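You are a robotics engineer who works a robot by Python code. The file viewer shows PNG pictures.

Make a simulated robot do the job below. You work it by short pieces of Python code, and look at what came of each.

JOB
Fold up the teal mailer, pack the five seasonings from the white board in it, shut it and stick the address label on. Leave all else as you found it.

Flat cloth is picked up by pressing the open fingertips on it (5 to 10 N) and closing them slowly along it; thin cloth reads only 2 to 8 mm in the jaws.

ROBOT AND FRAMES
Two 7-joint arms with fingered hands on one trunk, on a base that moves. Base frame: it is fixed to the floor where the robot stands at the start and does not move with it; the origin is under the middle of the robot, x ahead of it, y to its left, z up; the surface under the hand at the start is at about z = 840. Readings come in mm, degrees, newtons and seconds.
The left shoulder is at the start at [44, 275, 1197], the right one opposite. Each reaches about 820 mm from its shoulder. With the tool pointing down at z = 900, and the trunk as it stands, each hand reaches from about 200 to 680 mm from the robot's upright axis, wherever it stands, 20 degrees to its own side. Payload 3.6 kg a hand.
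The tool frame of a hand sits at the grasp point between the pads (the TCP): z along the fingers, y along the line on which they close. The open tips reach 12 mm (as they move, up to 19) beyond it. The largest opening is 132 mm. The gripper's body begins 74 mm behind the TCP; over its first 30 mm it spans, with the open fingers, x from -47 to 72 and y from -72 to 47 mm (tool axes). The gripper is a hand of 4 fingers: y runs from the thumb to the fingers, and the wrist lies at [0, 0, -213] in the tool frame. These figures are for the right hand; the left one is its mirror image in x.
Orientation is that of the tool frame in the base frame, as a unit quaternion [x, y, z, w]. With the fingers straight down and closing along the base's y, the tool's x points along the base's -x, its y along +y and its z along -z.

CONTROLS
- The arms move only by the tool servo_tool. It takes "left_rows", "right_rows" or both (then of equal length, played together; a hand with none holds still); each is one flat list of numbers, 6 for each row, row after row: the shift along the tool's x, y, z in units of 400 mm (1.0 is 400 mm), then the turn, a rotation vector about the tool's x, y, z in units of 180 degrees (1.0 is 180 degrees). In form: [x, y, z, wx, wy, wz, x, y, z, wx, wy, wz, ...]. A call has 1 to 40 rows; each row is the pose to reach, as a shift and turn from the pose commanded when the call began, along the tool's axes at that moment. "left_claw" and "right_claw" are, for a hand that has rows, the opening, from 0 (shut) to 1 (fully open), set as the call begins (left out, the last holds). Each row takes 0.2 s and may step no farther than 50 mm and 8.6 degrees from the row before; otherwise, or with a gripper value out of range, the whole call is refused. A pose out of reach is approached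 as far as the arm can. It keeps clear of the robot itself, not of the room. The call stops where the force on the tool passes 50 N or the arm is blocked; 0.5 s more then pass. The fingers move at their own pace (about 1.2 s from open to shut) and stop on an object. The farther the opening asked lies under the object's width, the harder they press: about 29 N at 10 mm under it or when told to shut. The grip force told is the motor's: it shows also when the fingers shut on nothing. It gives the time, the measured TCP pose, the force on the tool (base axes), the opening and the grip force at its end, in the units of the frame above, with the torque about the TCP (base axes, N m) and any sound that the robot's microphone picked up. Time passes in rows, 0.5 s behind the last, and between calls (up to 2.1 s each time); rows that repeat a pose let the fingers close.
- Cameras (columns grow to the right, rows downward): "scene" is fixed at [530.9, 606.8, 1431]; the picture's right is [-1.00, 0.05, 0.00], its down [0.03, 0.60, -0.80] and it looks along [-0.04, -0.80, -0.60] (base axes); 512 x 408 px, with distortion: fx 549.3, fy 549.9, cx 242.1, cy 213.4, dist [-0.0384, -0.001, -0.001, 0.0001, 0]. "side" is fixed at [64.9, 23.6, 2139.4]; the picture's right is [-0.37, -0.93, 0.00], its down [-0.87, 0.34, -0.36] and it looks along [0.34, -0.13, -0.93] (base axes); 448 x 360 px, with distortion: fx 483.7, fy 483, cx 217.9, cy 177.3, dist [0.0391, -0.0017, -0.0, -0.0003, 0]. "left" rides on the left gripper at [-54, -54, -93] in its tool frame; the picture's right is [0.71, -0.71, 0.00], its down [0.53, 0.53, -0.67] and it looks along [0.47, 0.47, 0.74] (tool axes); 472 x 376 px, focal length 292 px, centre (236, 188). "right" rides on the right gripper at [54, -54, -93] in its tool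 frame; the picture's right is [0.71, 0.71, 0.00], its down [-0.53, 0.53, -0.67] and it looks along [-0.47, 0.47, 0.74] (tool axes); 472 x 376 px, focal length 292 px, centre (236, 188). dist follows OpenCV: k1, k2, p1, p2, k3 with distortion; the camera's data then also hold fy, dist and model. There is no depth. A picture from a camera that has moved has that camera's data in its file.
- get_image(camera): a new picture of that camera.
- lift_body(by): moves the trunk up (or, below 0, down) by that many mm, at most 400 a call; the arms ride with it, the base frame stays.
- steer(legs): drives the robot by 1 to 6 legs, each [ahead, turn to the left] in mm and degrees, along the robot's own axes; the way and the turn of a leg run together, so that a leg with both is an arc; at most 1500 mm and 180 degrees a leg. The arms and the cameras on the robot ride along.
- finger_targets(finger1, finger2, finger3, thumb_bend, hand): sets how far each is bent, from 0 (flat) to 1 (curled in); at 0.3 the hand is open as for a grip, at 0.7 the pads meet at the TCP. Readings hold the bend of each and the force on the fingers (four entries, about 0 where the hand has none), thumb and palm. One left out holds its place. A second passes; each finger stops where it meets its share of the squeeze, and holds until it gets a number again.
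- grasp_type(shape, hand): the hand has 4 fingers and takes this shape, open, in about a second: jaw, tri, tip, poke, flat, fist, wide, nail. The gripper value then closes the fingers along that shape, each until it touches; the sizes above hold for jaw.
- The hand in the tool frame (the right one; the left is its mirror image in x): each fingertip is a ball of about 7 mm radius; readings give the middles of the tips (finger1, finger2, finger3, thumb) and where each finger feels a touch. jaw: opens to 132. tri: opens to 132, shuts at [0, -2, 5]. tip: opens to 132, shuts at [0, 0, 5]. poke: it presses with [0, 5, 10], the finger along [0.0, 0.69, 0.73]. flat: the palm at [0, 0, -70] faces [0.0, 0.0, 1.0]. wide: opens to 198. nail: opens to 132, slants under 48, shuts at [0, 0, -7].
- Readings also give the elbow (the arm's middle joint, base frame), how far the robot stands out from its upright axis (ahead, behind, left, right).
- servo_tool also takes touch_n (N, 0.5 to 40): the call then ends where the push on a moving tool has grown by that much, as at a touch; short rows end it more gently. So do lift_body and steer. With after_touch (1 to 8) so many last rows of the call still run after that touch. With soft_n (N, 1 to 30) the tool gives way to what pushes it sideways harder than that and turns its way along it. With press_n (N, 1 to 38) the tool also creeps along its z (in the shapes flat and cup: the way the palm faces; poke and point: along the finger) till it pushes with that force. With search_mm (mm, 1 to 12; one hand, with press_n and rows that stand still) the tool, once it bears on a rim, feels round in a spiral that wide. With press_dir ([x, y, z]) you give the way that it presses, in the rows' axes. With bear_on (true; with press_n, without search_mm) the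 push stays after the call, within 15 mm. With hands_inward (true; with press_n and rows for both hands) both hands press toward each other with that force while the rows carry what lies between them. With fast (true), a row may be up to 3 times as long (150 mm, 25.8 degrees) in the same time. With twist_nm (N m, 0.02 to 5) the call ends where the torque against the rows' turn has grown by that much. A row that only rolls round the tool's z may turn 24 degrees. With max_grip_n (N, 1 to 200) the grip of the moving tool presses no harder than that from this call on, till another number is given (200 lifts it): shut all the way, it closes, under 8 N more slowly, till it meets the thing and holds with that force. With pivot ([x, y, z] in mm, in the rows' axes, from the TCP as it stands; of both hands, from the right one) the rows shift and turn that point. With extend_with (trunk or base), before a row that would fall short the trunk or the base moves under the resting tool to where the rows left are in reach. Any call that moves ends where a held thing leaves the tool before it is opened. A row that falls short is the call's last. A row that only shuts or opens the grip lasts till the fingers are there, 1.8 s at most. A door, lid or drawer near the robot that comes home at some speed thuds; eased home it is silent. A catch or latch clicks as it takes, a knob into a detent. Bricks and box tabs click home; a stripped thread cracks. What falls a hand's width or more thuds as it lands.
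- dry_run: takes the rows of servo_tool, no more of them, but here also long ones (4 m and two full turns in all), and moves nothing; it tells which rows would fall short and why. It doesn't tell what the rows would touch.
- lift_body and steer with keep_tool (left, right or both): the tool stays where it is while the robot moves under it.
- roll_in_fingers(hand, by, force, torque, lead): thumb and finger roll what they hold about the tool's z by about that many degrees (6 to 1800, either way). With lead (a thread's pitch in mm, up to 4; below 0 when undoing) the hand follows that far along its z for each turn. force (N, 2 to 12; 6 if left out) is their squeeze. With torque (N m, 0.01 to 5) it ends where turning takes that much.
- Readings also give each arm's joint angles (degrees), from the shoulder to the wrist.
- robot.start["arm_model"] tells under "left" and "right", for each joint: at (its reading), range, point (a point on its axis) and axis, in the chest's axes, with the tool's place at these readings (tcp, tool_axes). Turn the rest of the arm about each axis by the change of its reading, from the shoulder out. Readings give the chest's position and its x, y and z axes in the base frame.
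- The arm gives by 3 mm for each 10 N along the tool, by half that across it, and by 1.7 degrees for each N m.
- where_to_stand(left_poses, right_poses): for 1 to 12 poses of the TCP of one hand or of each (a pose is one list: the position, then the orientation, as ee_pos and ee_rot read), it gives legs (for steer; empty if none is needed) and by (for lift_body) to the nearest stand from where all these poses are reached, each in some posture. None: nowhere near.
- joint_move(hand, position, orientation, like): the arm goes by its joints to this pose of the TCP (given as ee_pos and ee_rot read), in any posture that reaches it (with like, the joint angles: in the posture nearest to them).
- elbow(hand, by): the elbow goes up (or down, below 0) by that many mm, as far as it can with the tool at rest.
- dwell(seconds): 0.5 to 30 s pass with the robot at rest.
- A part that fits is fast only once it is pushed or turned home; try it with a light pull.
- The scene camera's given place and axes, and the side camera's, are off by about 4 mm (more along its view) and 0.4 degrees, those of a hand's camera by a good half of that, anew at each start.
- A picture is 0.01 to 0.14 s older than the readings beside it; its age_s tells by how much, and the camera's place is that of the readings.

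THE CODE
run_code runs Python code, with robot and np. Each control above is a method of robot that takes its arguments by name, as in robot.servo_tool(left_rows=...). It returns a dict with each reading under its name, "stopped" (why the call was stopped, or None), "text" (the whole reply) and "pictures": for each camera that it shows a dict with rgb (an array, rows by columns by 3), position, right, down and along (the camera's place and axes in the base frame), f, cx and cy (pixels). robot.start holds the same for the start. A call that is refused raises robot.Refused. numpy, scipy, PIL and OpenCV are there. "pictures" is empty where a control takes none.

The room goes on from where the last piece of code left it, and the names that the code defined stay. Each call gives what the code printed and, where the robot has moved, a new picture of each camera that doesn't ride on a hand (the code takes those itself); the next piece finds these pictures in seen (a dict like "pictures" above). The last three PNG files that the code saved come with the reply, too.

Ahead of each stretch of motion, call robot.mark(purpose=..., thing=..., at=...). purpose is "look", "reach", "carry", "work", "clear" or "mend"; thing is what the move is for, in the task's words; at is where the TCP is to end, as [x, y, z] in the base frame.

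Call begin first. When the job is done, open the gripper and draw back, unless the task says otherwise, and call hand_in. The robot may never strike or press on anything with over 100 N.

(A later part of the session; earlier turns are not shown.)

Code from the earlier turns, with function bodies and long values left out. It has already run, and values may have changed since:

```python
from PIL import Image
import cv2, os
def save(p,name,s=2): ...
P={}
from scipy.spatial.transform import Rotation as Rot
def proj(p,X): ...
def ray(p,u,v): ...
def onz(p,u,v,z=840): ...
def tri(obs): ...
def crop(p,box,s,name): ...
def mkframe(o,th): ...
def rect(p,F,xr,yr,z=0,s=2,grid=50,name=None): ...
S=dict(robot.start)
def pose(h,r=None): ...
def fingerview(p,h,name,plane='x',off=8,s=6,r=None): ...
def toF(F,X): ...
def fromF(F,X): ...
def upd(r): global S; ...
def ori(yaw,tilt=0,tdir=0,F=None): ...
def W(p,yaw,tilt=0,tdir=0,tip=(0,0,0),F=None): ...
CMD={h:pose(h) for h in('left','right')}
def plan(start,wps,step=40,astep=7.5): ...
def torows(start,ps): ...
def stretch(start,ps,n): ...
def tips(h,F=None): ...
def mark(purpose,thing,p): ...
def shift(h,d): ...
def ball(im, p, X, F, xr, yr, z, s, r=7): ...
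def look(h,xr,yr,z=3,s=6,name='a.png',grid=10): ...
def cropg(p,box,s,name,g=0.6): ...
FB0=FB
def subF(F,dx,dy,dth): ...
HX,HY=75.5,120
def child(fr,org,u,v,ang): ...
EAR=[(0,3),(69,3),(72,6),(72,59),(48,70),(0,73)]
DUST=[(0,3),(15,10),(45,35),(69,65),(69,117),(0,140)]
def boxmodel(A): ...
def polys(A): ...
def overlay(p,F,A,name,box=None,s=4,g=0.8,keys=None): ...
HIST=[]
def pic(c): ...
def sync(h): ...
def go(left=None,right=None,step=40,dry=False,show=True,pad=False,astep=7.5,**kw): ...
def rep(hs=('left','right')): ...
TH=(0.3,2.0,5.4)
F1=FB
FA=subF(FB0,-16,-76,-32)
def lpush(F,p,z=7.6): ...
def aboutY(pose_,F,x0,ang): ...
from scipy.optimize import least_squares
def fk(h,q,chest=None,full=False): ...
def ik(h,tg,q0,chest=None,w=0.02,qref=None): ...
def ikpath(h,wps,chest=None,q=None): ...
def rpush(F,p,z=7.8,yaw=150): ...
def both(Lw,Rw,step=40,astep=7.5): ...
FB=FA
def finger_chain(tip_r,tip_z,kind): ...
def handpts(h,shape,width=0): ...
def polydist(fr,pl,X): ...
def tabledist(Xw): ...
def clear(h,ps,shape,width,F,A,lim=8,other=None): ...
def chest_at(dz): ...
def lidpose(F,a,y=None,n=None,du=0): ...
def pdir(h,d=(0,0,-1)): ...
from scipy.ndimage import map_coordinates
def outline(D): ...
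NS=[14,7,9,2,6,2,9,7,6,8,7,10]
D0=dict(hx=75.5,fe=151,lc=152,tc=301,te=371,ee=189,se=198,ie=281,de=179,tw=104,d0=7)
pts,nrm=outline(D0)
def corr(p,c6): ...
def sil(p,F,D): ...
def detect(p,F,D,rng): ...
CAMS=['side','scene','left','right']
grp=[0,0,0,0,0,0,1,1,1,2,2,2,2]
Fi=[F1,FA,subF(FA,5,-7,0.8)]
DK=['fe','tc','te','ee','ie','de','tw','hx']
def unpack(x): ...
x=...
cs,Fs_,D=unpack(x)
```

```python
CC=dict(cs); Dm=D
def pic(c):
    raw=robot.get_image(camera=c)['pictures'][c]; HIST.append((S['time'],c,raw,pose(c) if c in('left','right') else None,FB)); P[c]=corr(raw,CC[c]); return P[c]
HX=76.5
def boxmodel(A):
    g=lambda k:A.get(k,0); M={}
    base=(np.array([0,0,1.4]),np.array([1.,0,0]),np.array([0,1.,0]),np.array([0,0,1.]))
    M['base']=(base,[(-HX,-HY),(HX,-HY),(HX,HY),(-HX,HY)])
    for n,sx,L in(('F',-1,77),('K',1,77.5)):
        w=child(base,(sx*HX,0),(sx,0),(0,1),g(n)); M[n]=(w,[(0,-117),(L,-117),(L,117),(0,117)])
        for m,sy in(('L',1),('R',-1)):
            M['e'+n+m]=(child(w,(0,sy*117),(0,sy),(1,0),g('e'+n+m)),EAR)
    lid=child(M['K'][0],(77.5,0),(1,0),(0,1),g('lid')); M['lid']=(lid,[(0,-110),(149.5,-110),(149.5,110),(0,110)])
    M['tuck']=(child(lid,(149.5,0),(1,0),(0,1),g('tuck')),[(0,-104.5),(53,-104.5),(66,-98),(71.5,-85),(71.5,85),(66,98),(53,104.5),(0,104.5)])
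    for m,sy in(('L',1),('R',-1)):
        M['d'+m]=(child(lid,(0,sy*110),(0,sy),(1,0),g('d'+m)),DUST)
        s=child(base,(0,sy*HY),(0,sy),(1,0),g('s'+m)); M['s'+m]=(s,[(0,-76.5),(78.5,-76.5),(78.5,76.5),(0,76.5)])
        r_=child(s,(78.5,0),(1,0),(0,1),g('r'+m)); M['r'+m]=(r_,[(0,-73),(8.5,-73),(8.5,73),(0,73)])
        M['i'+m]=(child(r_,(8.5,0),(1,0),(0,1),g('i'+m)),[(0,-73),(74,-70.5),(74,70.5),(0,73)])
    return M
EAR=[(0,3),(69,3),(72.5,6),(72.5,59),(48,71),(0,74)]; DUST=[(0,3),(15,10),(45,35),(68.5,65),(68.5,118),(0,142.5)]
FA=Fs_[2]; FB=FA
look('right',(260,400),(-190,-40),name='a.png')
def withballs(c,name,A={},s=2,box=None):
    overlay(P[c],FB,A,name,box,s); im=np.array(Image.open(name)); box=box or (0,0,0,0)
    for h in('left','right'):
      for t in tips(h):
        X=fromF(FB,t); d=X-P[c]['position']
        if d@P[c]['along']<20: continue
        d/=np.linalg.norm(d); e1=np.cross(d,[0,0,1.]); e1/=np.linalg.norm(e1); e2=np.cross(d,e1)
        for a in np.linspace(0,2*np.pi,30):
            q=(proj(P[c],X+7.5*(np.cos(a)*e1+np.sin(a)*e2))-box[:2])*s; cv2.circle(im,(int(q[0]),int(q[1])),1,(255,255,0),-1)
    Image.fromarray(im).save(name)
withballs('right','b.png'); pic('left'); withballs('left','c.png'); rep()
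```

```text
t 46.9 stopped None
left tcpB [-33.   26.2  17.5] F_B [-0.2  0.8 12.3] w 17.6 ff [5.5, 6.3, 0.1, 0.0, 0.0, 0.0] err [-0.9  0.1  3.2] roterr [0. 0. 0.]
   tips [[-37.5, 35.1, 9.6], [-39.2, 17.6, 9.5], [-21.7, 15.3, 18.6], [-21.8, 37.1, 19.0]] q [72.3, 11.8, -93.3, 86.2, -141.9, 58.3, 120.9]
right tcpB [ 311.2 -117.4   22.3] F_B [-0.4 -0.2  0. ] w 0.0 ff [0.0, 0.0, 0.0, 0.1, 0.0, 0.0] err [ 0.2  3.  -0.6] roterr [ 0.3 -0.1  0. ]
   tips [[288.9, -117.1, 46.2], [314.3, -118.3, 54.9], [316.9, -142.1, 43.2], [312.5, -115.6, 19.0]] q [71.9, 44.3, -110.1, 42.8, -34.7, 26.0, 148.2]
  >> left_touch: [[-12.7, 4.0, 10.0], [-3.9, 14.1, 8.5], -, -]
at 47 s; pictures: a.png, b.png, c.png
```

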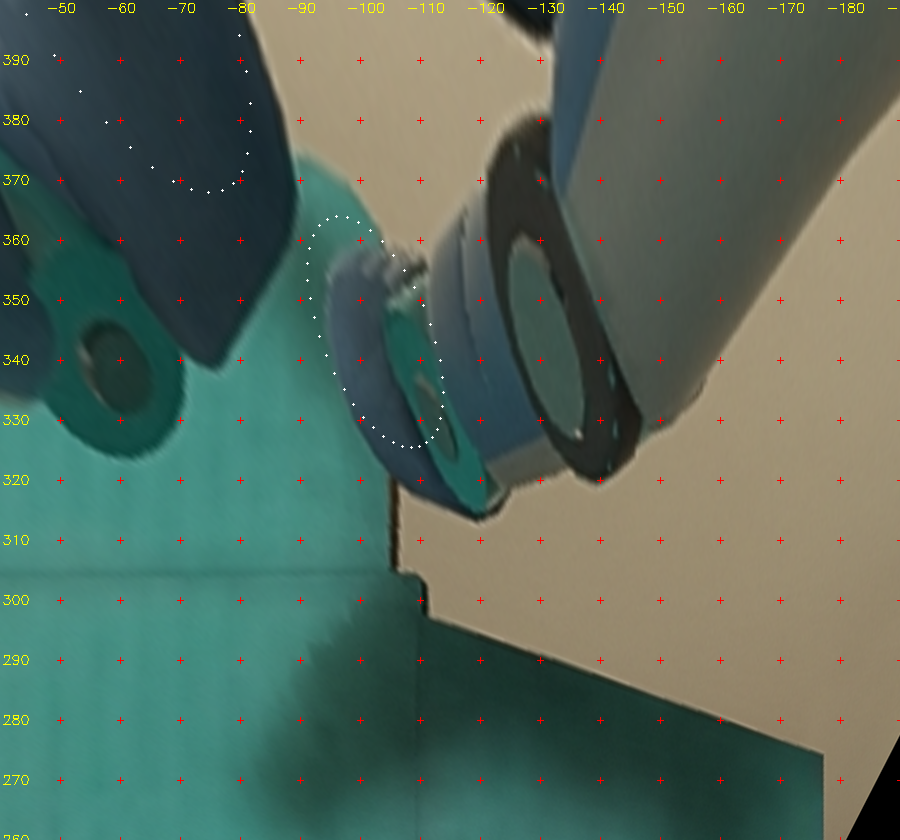

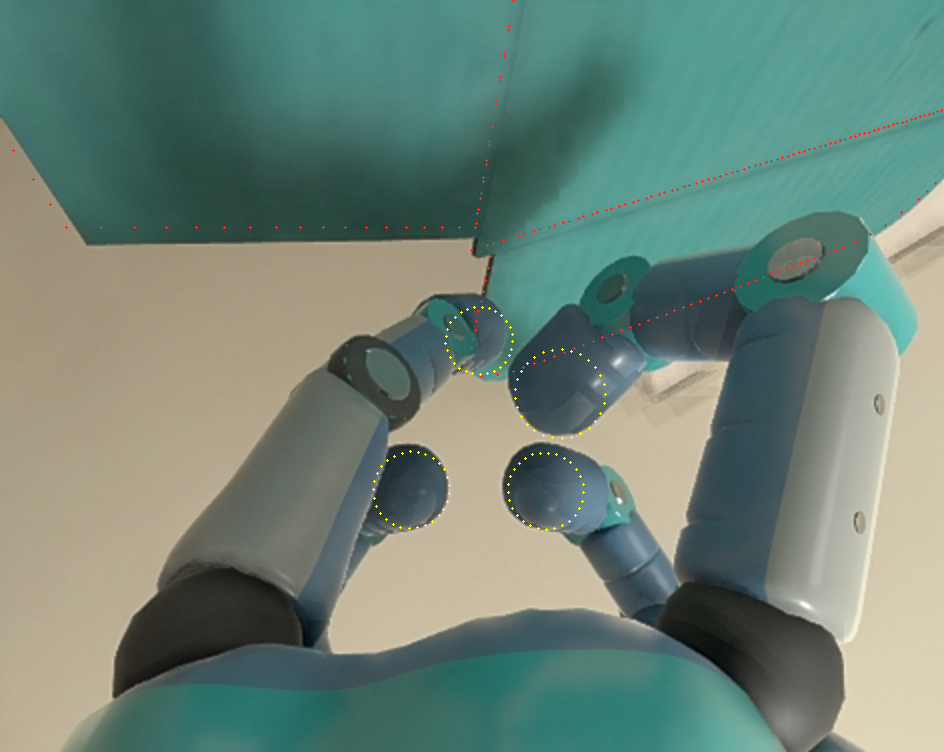

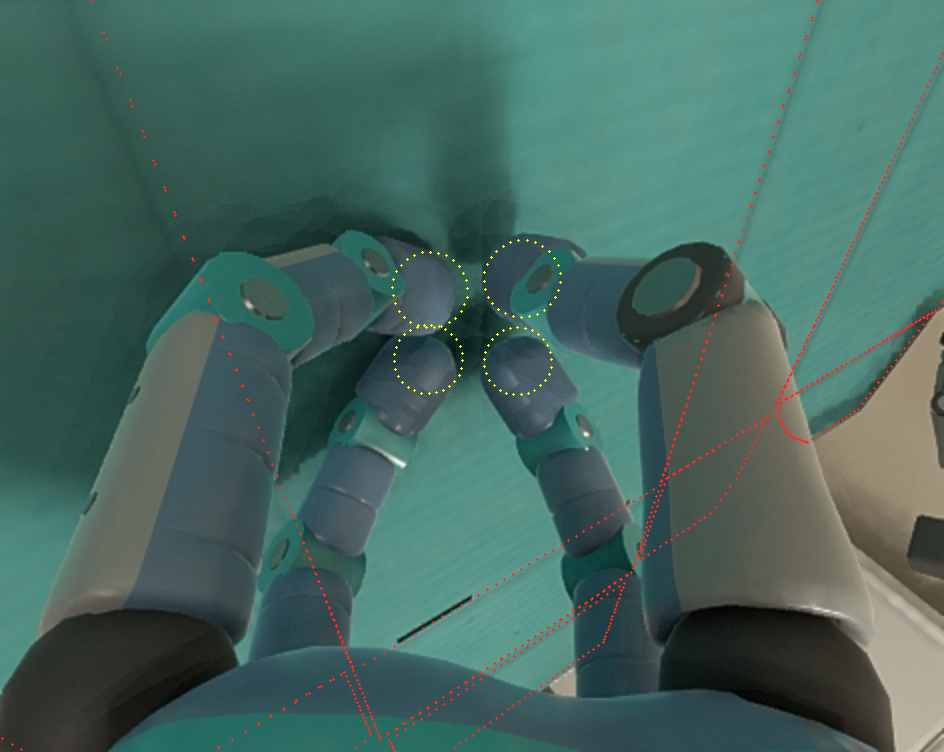

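```python
sync('right')
w1=[lidpose(FA,0,y=-121,n=10,du=-1)+(15,),lidpose(FA,0,y=-119,n=-11,du=-1)+(12,),lidpose(FA,0,y=-99,n=-11)+(10,)]+[lidpose(FA,a)+(18,) for a in (4,10,15,22,30)]
r=go(right=w1,dry=True)
if 'every row' in r['text']:
    mark('work','raise the back wall of the mailer',w1[-1][0])
    r=go(right=w1); rep(['left'])
    overlay(pic('side'),FA,{'K':30},'a.png',(210,70,448,290),5)
    overlay(pic('scene'),FA,{'K':30},'b.png',(130,0,420,230),5)
    pic('right');withballs('right','c.png',{'K':30})
```

```text
17 rows right hand would fall short: row 6, 7 (row 6: the arm is stretched; short by 8.0 mm and 0.0 degrees; another posture of the arm reaches the last pose; with extend_with the robot looks for a place from which the rows are in reach) []
at 47 s; pictures: scene, side
```

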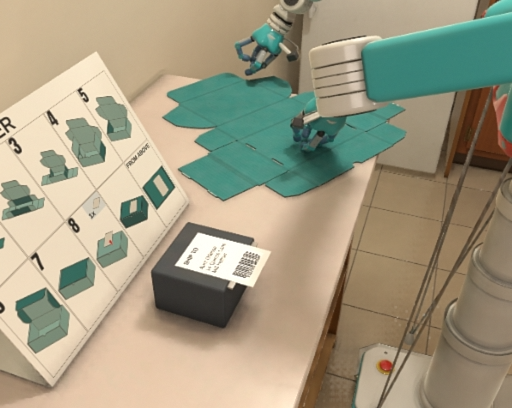

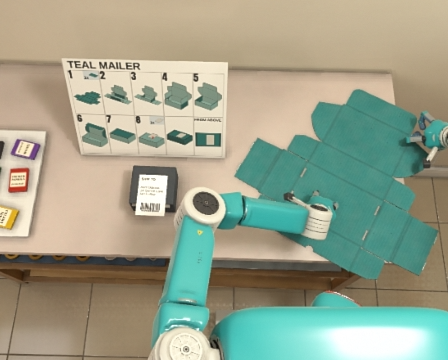

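```python
def lidpose(F,a,y=None,n=None,du=0):
    tilt=np.interp(a,[0,4,20,50],[34,34,50,78]); u=np.interp(a,[0,5,40],[248,248,266])+du
    yaw=np.interp(a,[0,4,22,50,115],[49,49,80,90,112]); td=np.interp(a,[0,4,22,50,115],[229,229,254,270,292])
    y=np.interp(a,[0,30],[-99,-95]) if y is None else y
    n=-8.5 if n is None else n
    ar=np.radians(a); p=[HX+u*np.cos(ar)-n*np.sin(ar),y,1.5+u*np.sin(ar)+n*np.cos(ar)]
    return W(p,yaw,tilt,td,tip=TH,F=F)
w1=[lidpose(FA,0,y=-120,n=10,du=1)+(15,),lidpose(FA,0,y=-118,n=-9,du=1)+(12,),lidpose(FA,0,y=-100,n=-9)+(10,)]+[lidpose(FA,a)+(18,) for a in (4,10,15,22,30)]
for w_,a in zip(w1,(0,0,0,4,10,15,22,30)): print(clear('right',w_,'poke',0,FA,{'K':a}))
r=go(right=w1,dry=True)
if 'every row' in r['text']:
    mark('work','raise the back wall of the mailer',w1[-1][0])
    r=go(right=w1); rep(['left'])
    overlay(pic('side'),FA,{'K':30},'a.png',(210,70,448,290),5)
    overlay(pic('scene'),FA,{'K':30},'b.png',(130,0,420,230),5)
    pic('right');withballs('right','c.png',{'K':30})
```

```text
dR/f1b:4 lid/f1b:4 dR/f1c:5 lid/f1c:5 dR/f1T:7 tuck/thT:8
tuck/thc:-2 tuck/thT:-1 lid/thb:1 tuck/thb:2 lid/thc:3 dR/thb:4 lid/f1b:4
tuck/thc:-4 tuck/thT:-2 lid/thb:0 tuck/thb:1 lid/thc:3 dR/thb:5 lid/f1b:7
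tuck/thc:-3 tuck/thT:-2 tuck/thb:3 lid/thb:6
tuck/thc:-2 tuck/thT:-1 tuck/thb:4
tuck/thc:-1 tuck/thT:0 tuck/thb:5
tuck/thT:0 tuck/thc:0 tuck/thb:6
15 rows every row is in reach []
t 50.4 stopped None
right tcpB [ 306.2 -101.9  126.7] F_B [ 0.1 -1.1 -1.4] w 0.0 ff [0.0, 0.1, 0.1, 0.0, 1.4, 0.1] err [ 0.2 -1.2  1.1] roterr [-0.1 -0.1  0. ]
   tips [[283.2, -121.4, 139.3], [302.4, -114.6, 156.6], [320.2, -127.5, 141.5], [306.9, -98.4, 124.7]] q [59.0, 52.1, -70.7, 42.5, -24.2, 44.5, 88.9]
  >> right_touch: [-, -, -, [2.9, 2.8, 2.1]]
t 50.4 stopped None
left tcpB [-29.8  26.9  21.5] F_B [ 1.5 -0.4 13. ] w 17.2 ff [7.2, 6.3, 0.0, 0.0, 0.0, 0.0] err [2.4 0.9 7.2] roterr [ 0.2 -0.1 -0.2]
   tips [[-36.7, 36.8, 10.9], [-36.2, 15.3, 10.9], [-18.5, 16.0, 22.6], [-18.5, 37.8, 23.0]] q [72.6, 12.0, -93.0, 86.6, -141.8, 58.6, 121.0]
  >> left_touch: [[-15.5, 3.4, 12.8], [-3.8, 15.6, 13.0], -, -]
at 50 s; pictures: scene, side, a.png, b.png, c.png
```

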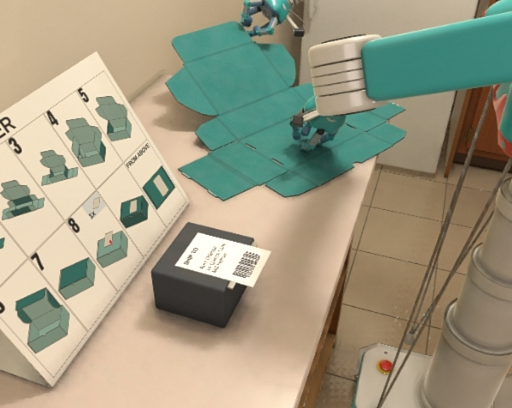

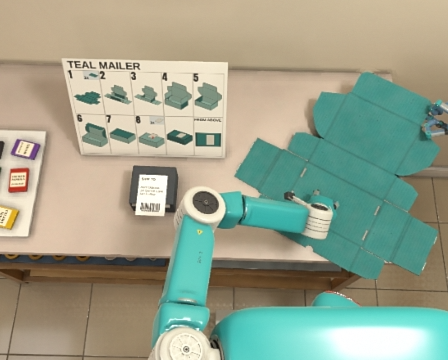

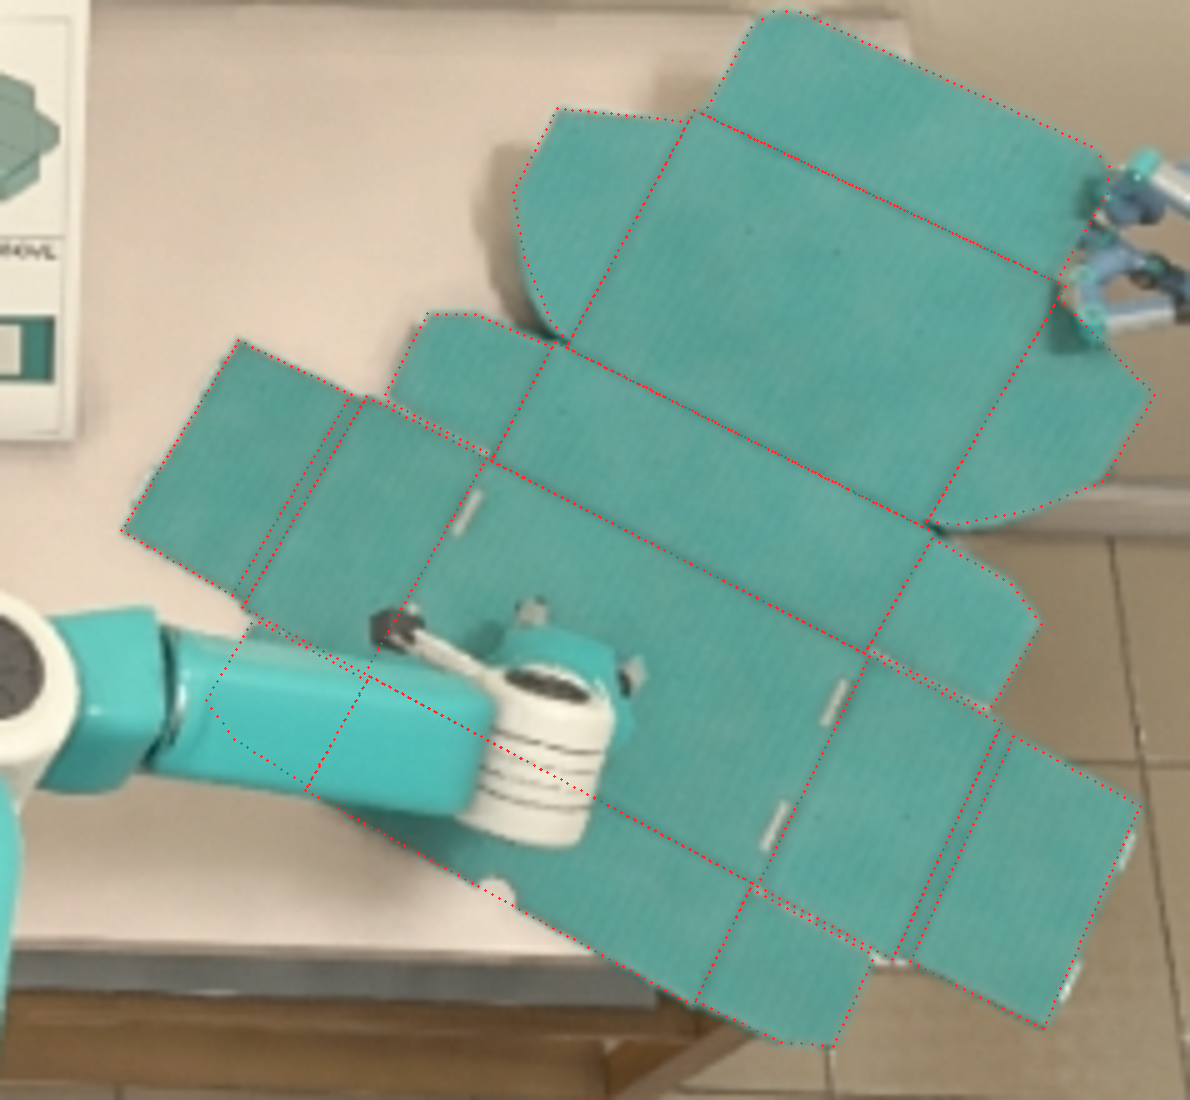

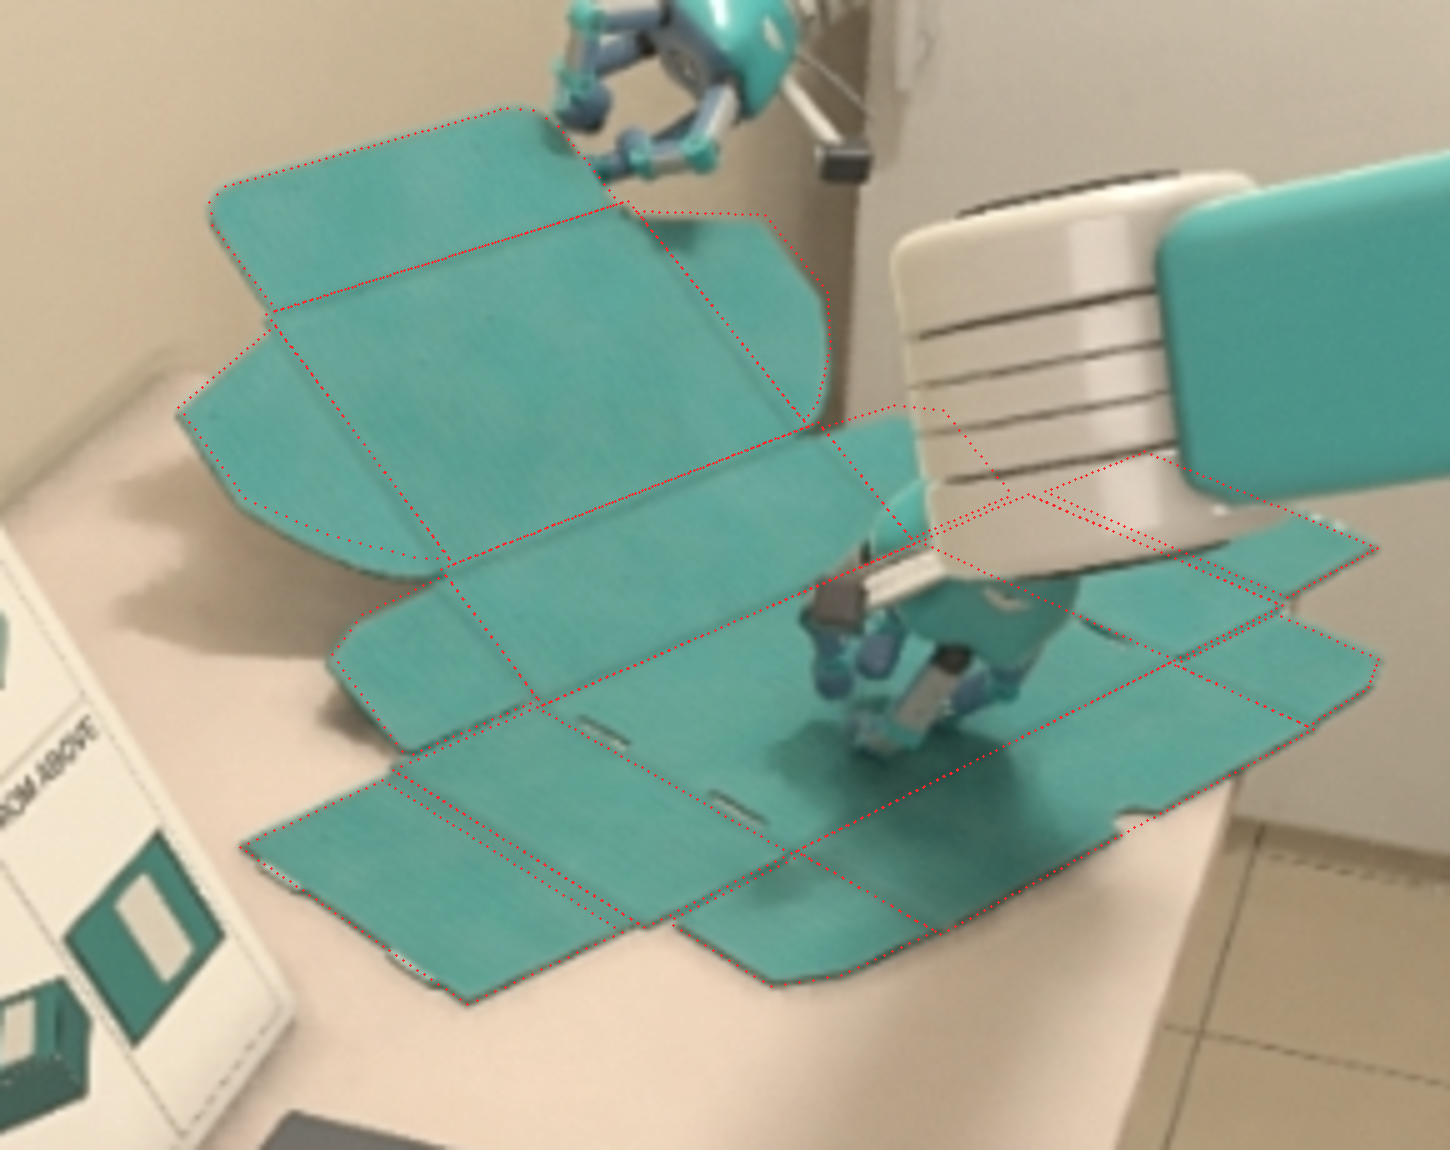

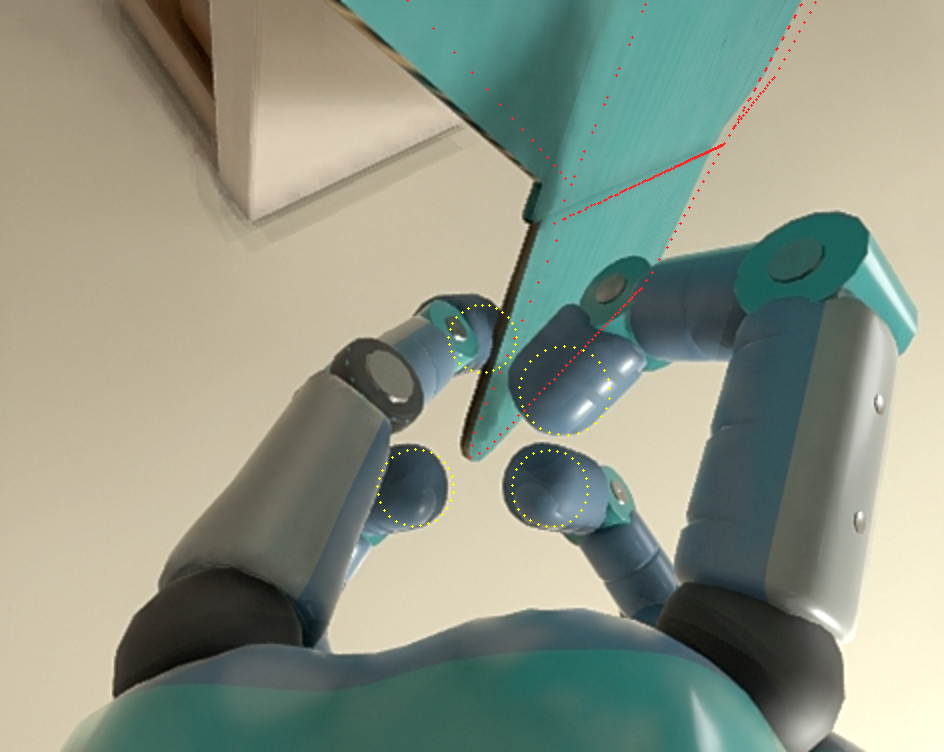

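```python
w2=[lidpose(FA,a) for a in (40,50,60,70,80,90,97,102)]
r=go(right=w2,dry=True)
if 'every row' in r['text']:
    mark('work','raise the back wall of the mailer',w2[-1][0])
    r=go(right=w2,step=30)
    overlay(pic('side'),FA,{'K':102},'a.png',(210,70,448,290),5)
    overlay(pic('scene'),FA,{'K':102},'b.png',(130,0,420,230),5)
```

```text
14 rows every row is in reach []
t 53.9 stopped None
right tcpB [  31.  -103.1  263.9] F_B [ 1.1  0.3 -0.3] w 0.0 ff [0.1, 0.1, 0.0, 0.0, 0.8, 0.0] err [-0.5 -2.7  1.3] roterr [-0.1  0.3  0. ]
   tips [[21.1, -133.7, 269.7], [38.1, -124.0, 288.1], [57.0, -122.3, 269.3], [28.7, -97.4, 262.5]] q [41.7, 81.9, -55.7, 110.1, -8.9, 38.3, 81.6]
  >> right_touch: [-, -, -, [4.9, -1.9, 10.9]]
at 54 s; pictures: scene, side, a.png, b.png
```

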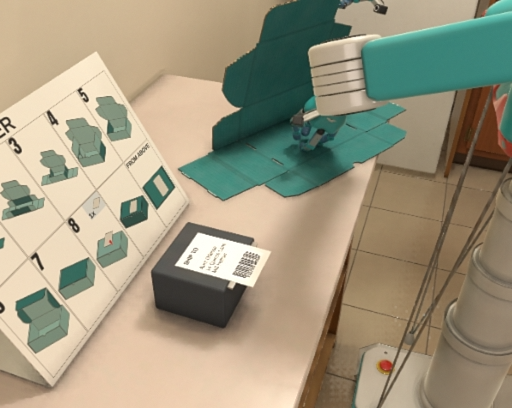

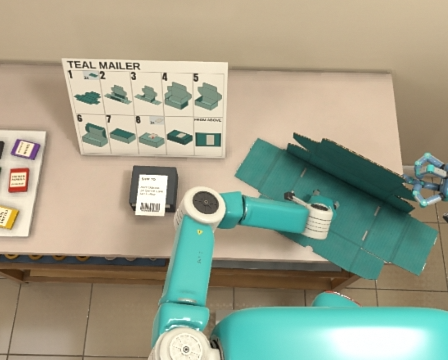

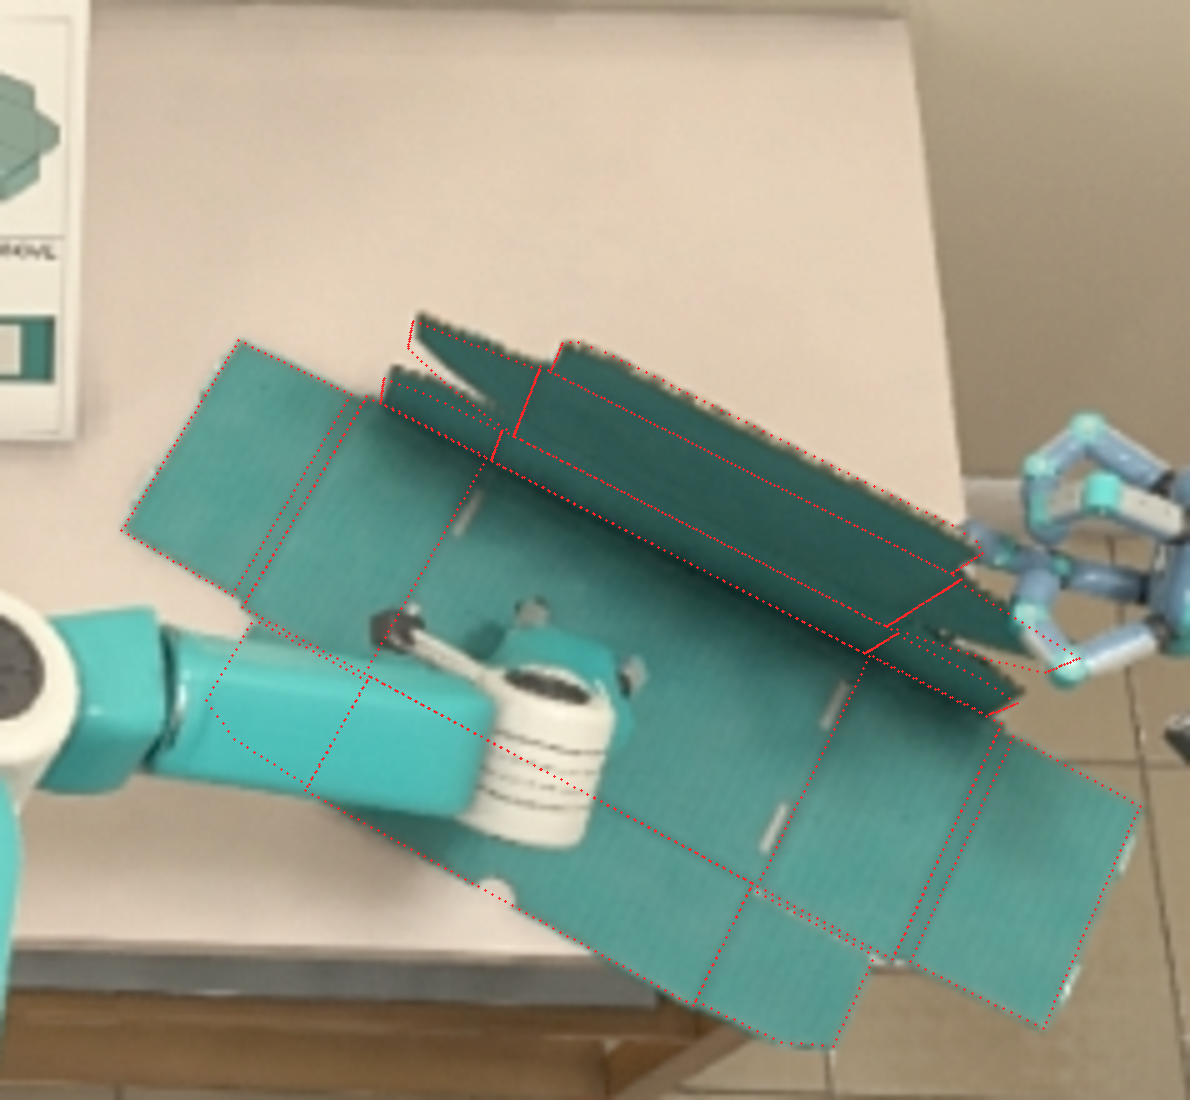

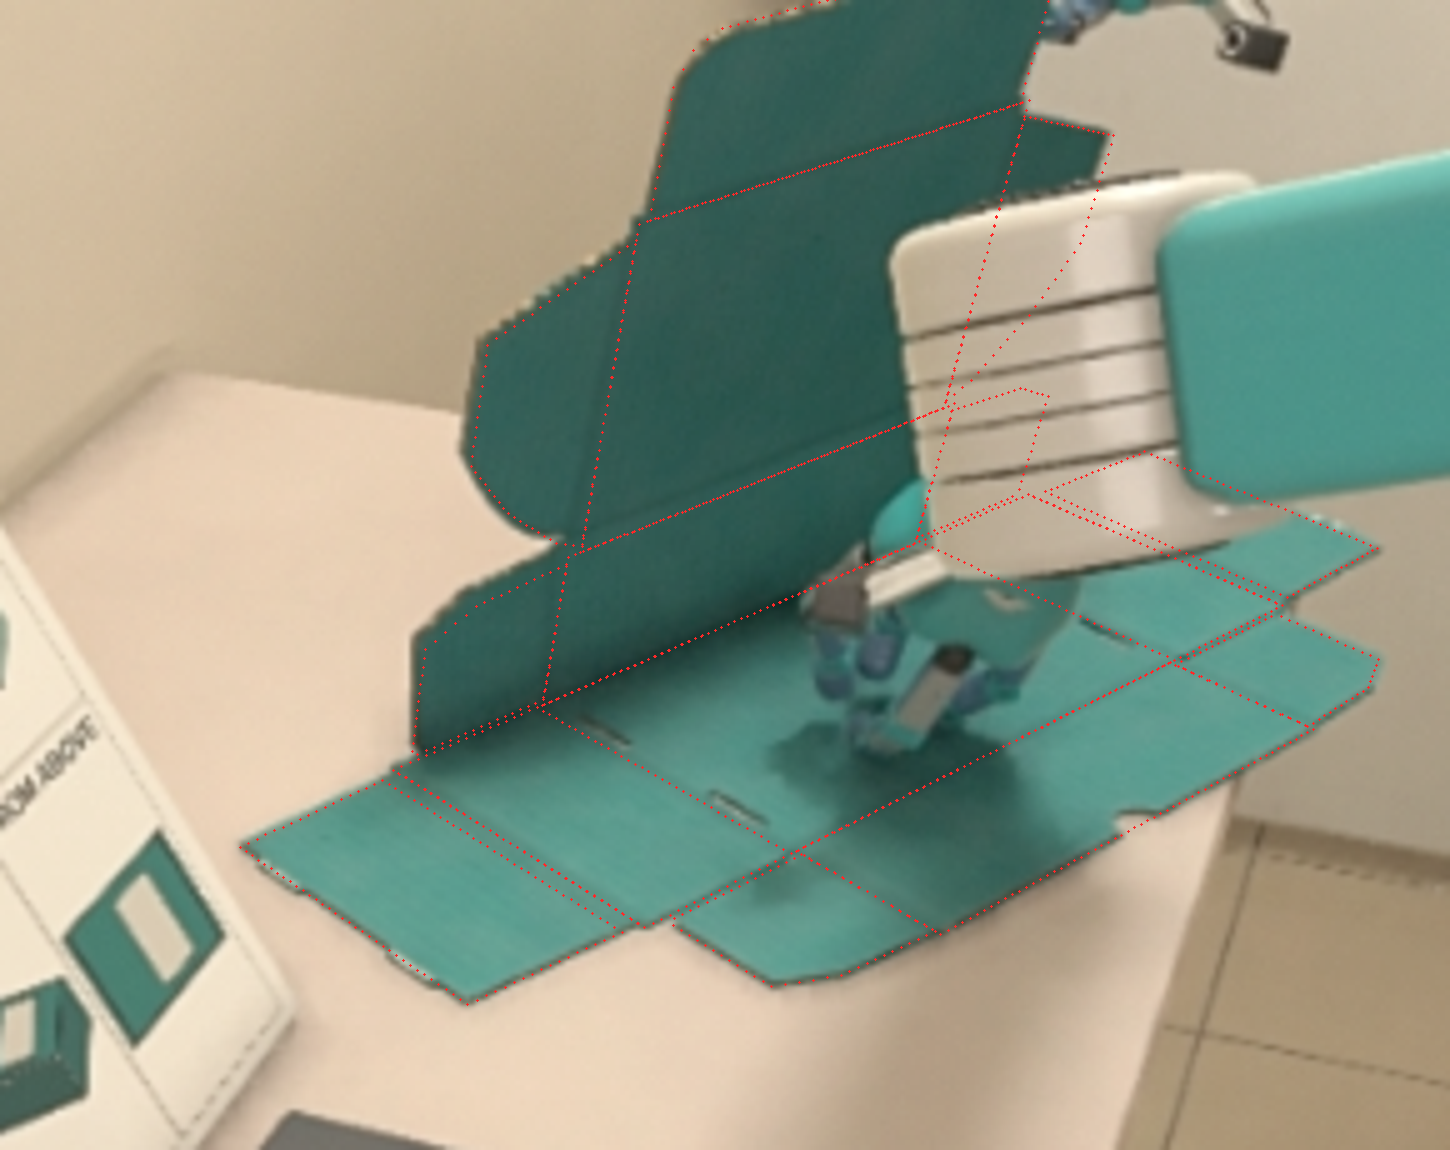

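```python
mark('clear','back wall of the mailer',lidpose(FA,82)[0])
r=go(right=[lidpose(FA,92),lidpose(FA,82)],step=25)
def views(A,sb=(210,70,448,290),cb=(130,0,420,230)):
    overlay(pic('side'),FB,A,'a.png',sb,5); overlay(pic('scene'),FB,A,'b.png',cb,5)
views({'K':88,'lid':2})
```

```text
t 55.2 stopped None
right tcpB [ 124.4 -102.3  263.7] F_B [ 1.6  0.4 -0.4] w 0.0 ff [0.0, 0.1, 0.0, 0.0, 0.4, 0.1] err [ 1.1 -1.7  0.8] roterr [-0.   0.3  0.5]
   tips [[111.2, -131.6, 269.4], [129.2, -124.0, 287.8], [148.1, -124.3, 269.1], [123.7, -97.3, 263.0]] q [46.6, 76.4, -56.8, 92.4, -9.6, 44.2, 84.2]
  >> right_touch: [-, -, -, [5.9, 1.5, 7.0]]
at 55 s; pictures: scene, side, a.png, b.png
```

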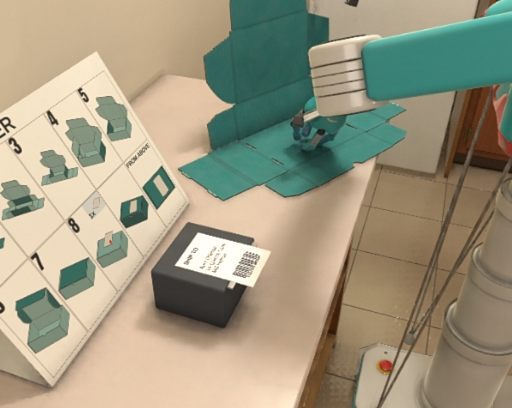

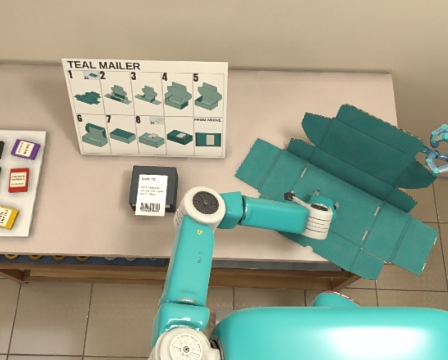

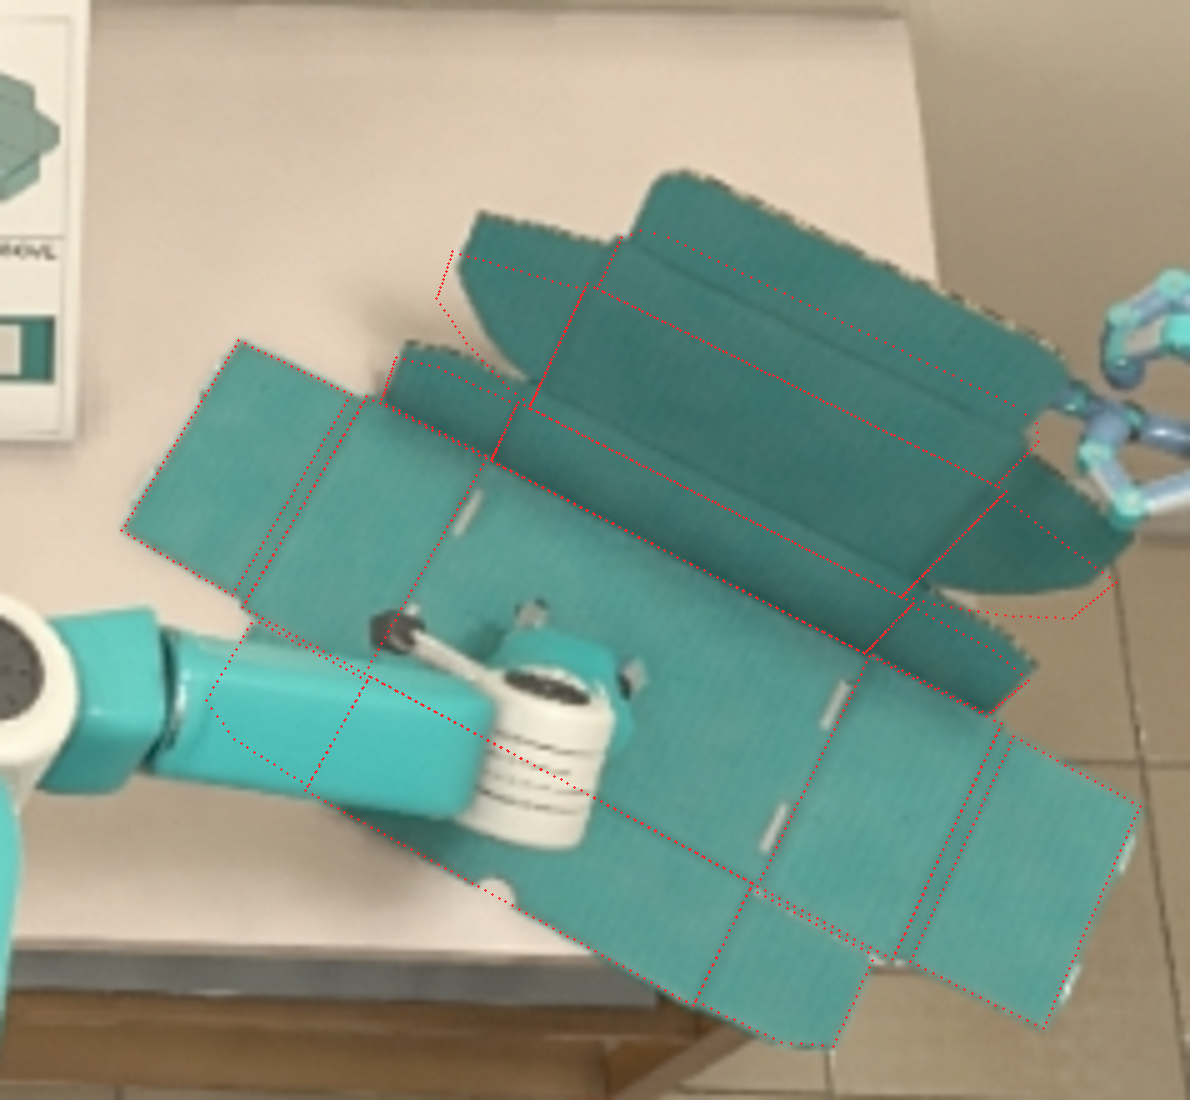

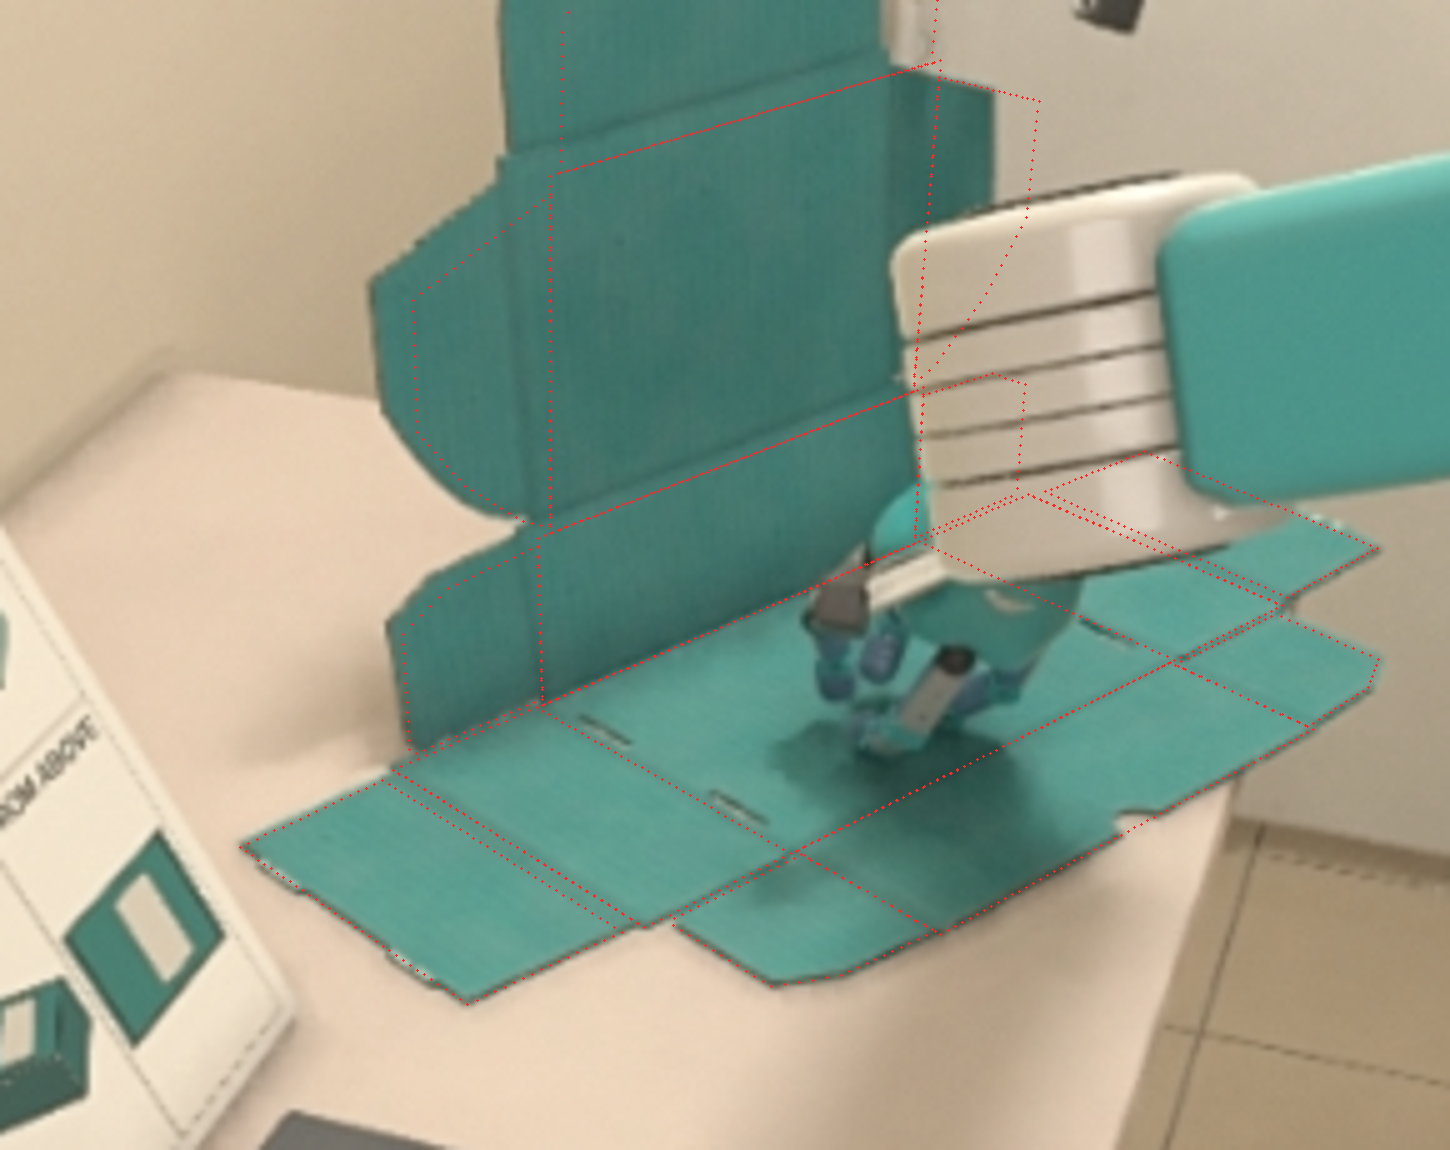

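```python
def ppt(A,k,u,v):
    f=boxmodel(A)[k][0]; return f[0]+u*f[1]+v*f[2]
def fit(obs,A0,keys,F=None,free=False):
    F=F or FB
    def res(x):
        A=dict(A0);A.update(dict(zip(keys,x))); G=subF(F,*x[len(keys):]) if free else F
        return np.concatenate([proj(p,fromF(G,ppt(A,k,u,v)))-px for p,k,u,v,px in obs])
    s=least_squares(res,[A0.get(k,0) for k in keys]+([0,0,0] if free else []))
    print(dict(zip(keys,np.round(s.x,1).tolist())),s.x[len(keys):],'res',s.fun); A=dict(A0);A.update(dict(zip(keys,s.x[:len(keys)])))
    return (A,subF(F,*s.x[len(keys):])) if free else A
sc=lambda u,v,b=(130,0),s=5:np.array([u/s+b[0],v/s+b[1]])
sd=lambda u,v,b=(210,70),s=5:np.array([u/s+b[0],v/s+b[1]])
pS,pD=P['scene'],P['side']
fit([(pS,'eKL',72.5,59,sc(412,637)),(pS,'dL',68.5,118,sc(478,343)),(pD,'eKL',72.5,59,sd(391,368)),(pD,'dL',68.5,118,sd(416,314))],{'K':97,'lid':7},['K','lid'])
fit([(pS,'eKL',72.5,59,sc(388,622)),(pS,'dL',68.5,118,sc(371,287)),(pD,'eKL',72.5,59,sd(405,345)),(pD,'dL',68.5,118,sd(481,212))],{'K':80,'lid':3},['K','lid'])
def lidpose(F,a,y=-95,n=-8.5,u=266):
    yaw=np.interp(a,[50,115,130],[90,112,118]); ar=np.radians(a); p=[HX+u*np.cos(ar)-n*np.sin(ar),y,1.5+u*np.sin(ar)+n*np.cos(ar)]
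    return W(p,yaw,78,yaw+180,tip=TH,F=F)
for K in (112,116,120,124):
    A={'K':K,'lid':8}; print(K,clear('left',pose('left'),'jaw',17,FA,A,lim=-5 if 0 else 15).replace('base','_'),'|',[ (k,round(float((polydist(*boxmodel(A)[k],toF(FA,handpts('left','jaw',17)[1]@pose('left')[1].T+pose('left')[0]))-handpts('left','jaw',17)[2]).min()))) for k in('K','lid','tuck','dL')],clear('right',lidpose(FA,K+5.5),'poke',0,FA,A,other=(pose('left'),'jaw',17)))
print(toF(FA,S['left_elbow']))
go(right=[lidpose(FA,a) for a in (90,100,110,118,125)],dry=True)
```

```text
{'K': 93.6, 'lid': 11.8} [] res [-0.   0.5  0.4 -0.3  0.1 -0.5  0.2  0. ]
{'K': 77.6, 'lid': 5.7} [] res [-0.2  1.1 -0.6 -0.2 -0.1 -0.2 -0.9  0.2]
112 _/f1T:1 _/f2T:1 table/f1T:4 table/f2T:4 _/f1c:6 _/f2c:6 table/f1c:9 | [('K', 67), ('lid', 52), ('tuck', 51), ('dL', 79)] tuck/thT:1 tuck/thc:2 tuck/thb:6
116 _/f1T:1 _/f2T:1 table/f1T:4 table/f2T:4 _/f1c:6 _/f2c:6 table/f1c:9 | [('K', 62), ('lid', 41), ('tuck', 31), ('dL', 67)] tuck/thT:1 tuck/thc:2 tuck/thb:5
120 _/f1T:1 _/f2T:1 table/f1T:4 table/f2T:4 _/f1c:6 _/f2c:6 table/f1c:9 | [('K', 57), ('lid', 28), ('tuck', 11), ('dL', 55)] tuck/thT:1 tuck/thc:2 tuck/thb:5
124 tuck/body:-7 _/f1T:1 _/f2T:1 table/f1T:4 table/f2T:4 _/f1c:6 _/f2c:6 | [('K', 52), ('lid', 16), ('tuck', -7), ('dL', 42)] tuck/thT:1 tuck/thc:2 tuck/thb:4
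[-295.2  254.2  307.7]
7 rows every row is in reach []
at 55 s; pictures: scene, side
```

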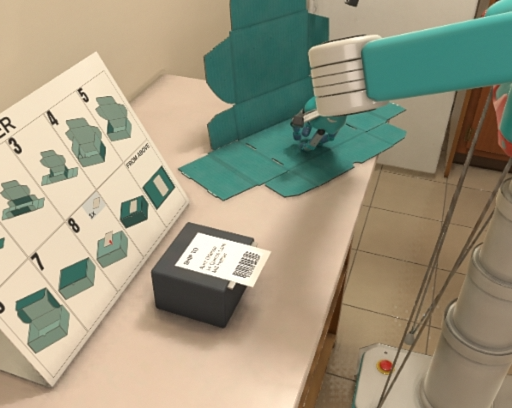

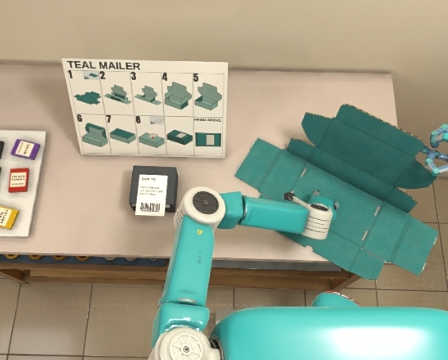

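```python
sync('left')
def turnabout(ps,c,axis,deg):
    Rr=Rot.from_rotvec(np.array(axis)*np.radians(deg)).as_matrix(); return c+Rr@(ps[0]-c),Rr@ps[1]
cL=fromF(FA,tips('left')[:2].mean(0))+(CMD['left'][0]-pose('left')[0])
Lt=turnabout(CMD['left'],cL,-FA[1][:,1],9)
w3=[lidpose(FA,a) for a in (90,100,110,118,123,126.5)]
r=go(left=[Lt],right=w3,dry=True)
mark('work','overbend the back wall of the mailer',w3[-1][0])
r=go(left=plan(CMD['left'],[Lt],astep=3),right=w3,step=35,pad=True)
views({'K':118,'lid':12})
```

```text
8 rows every row is in reach []
t 58.2 stopped None
left tcpB [-34.7  26.1  22. ] F_B [-2.1  0.9 11.6] w 17.5 ff [5.0, 6.2, 0.0, 0.1, 0.0, 0.0] err [-1.4 -0.2  3.2] roterr [ 0.2  0.2 -0. ]
   tips [[-38.8, 37.8, 11.4], [-39.0, 15.4, 10.8], [-23.6, 15.2, 24.8], [-23.8, 36.9, 25.2]] q [68.6, 13.4, -94.3, 91.2, -157.6, 59.7, 129.1]
right tcpB [ -71.4 -102.7  221.9] F_B [0.6 0.1 1.3] w 0.0 ff [0.1, 0.0, 0.1, 0.0, 0.6, 0.0] err [ 0.7 -2.7  2.4] roterr [-0. -0.  0.]
   tips [[-76.4, -134.5, 227.6], [-61.2, -122.3, 246.1], [-42.8, -117.7, 227.4], [-73.4, -98.0, 221.2]] q [35.7, 79.9, -58.9, 122.2, -13.6, 33.6, 75.7]
  >> left_touch: [[-20.2, 3.7, 8.8], [-4.7, 19.9, 8.6], -, -]
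  >> right_touch: [-, -, -, [3.5, -4.7, 9.0]]
at 58 s; pictures: scene, side, a.png, b.png
```

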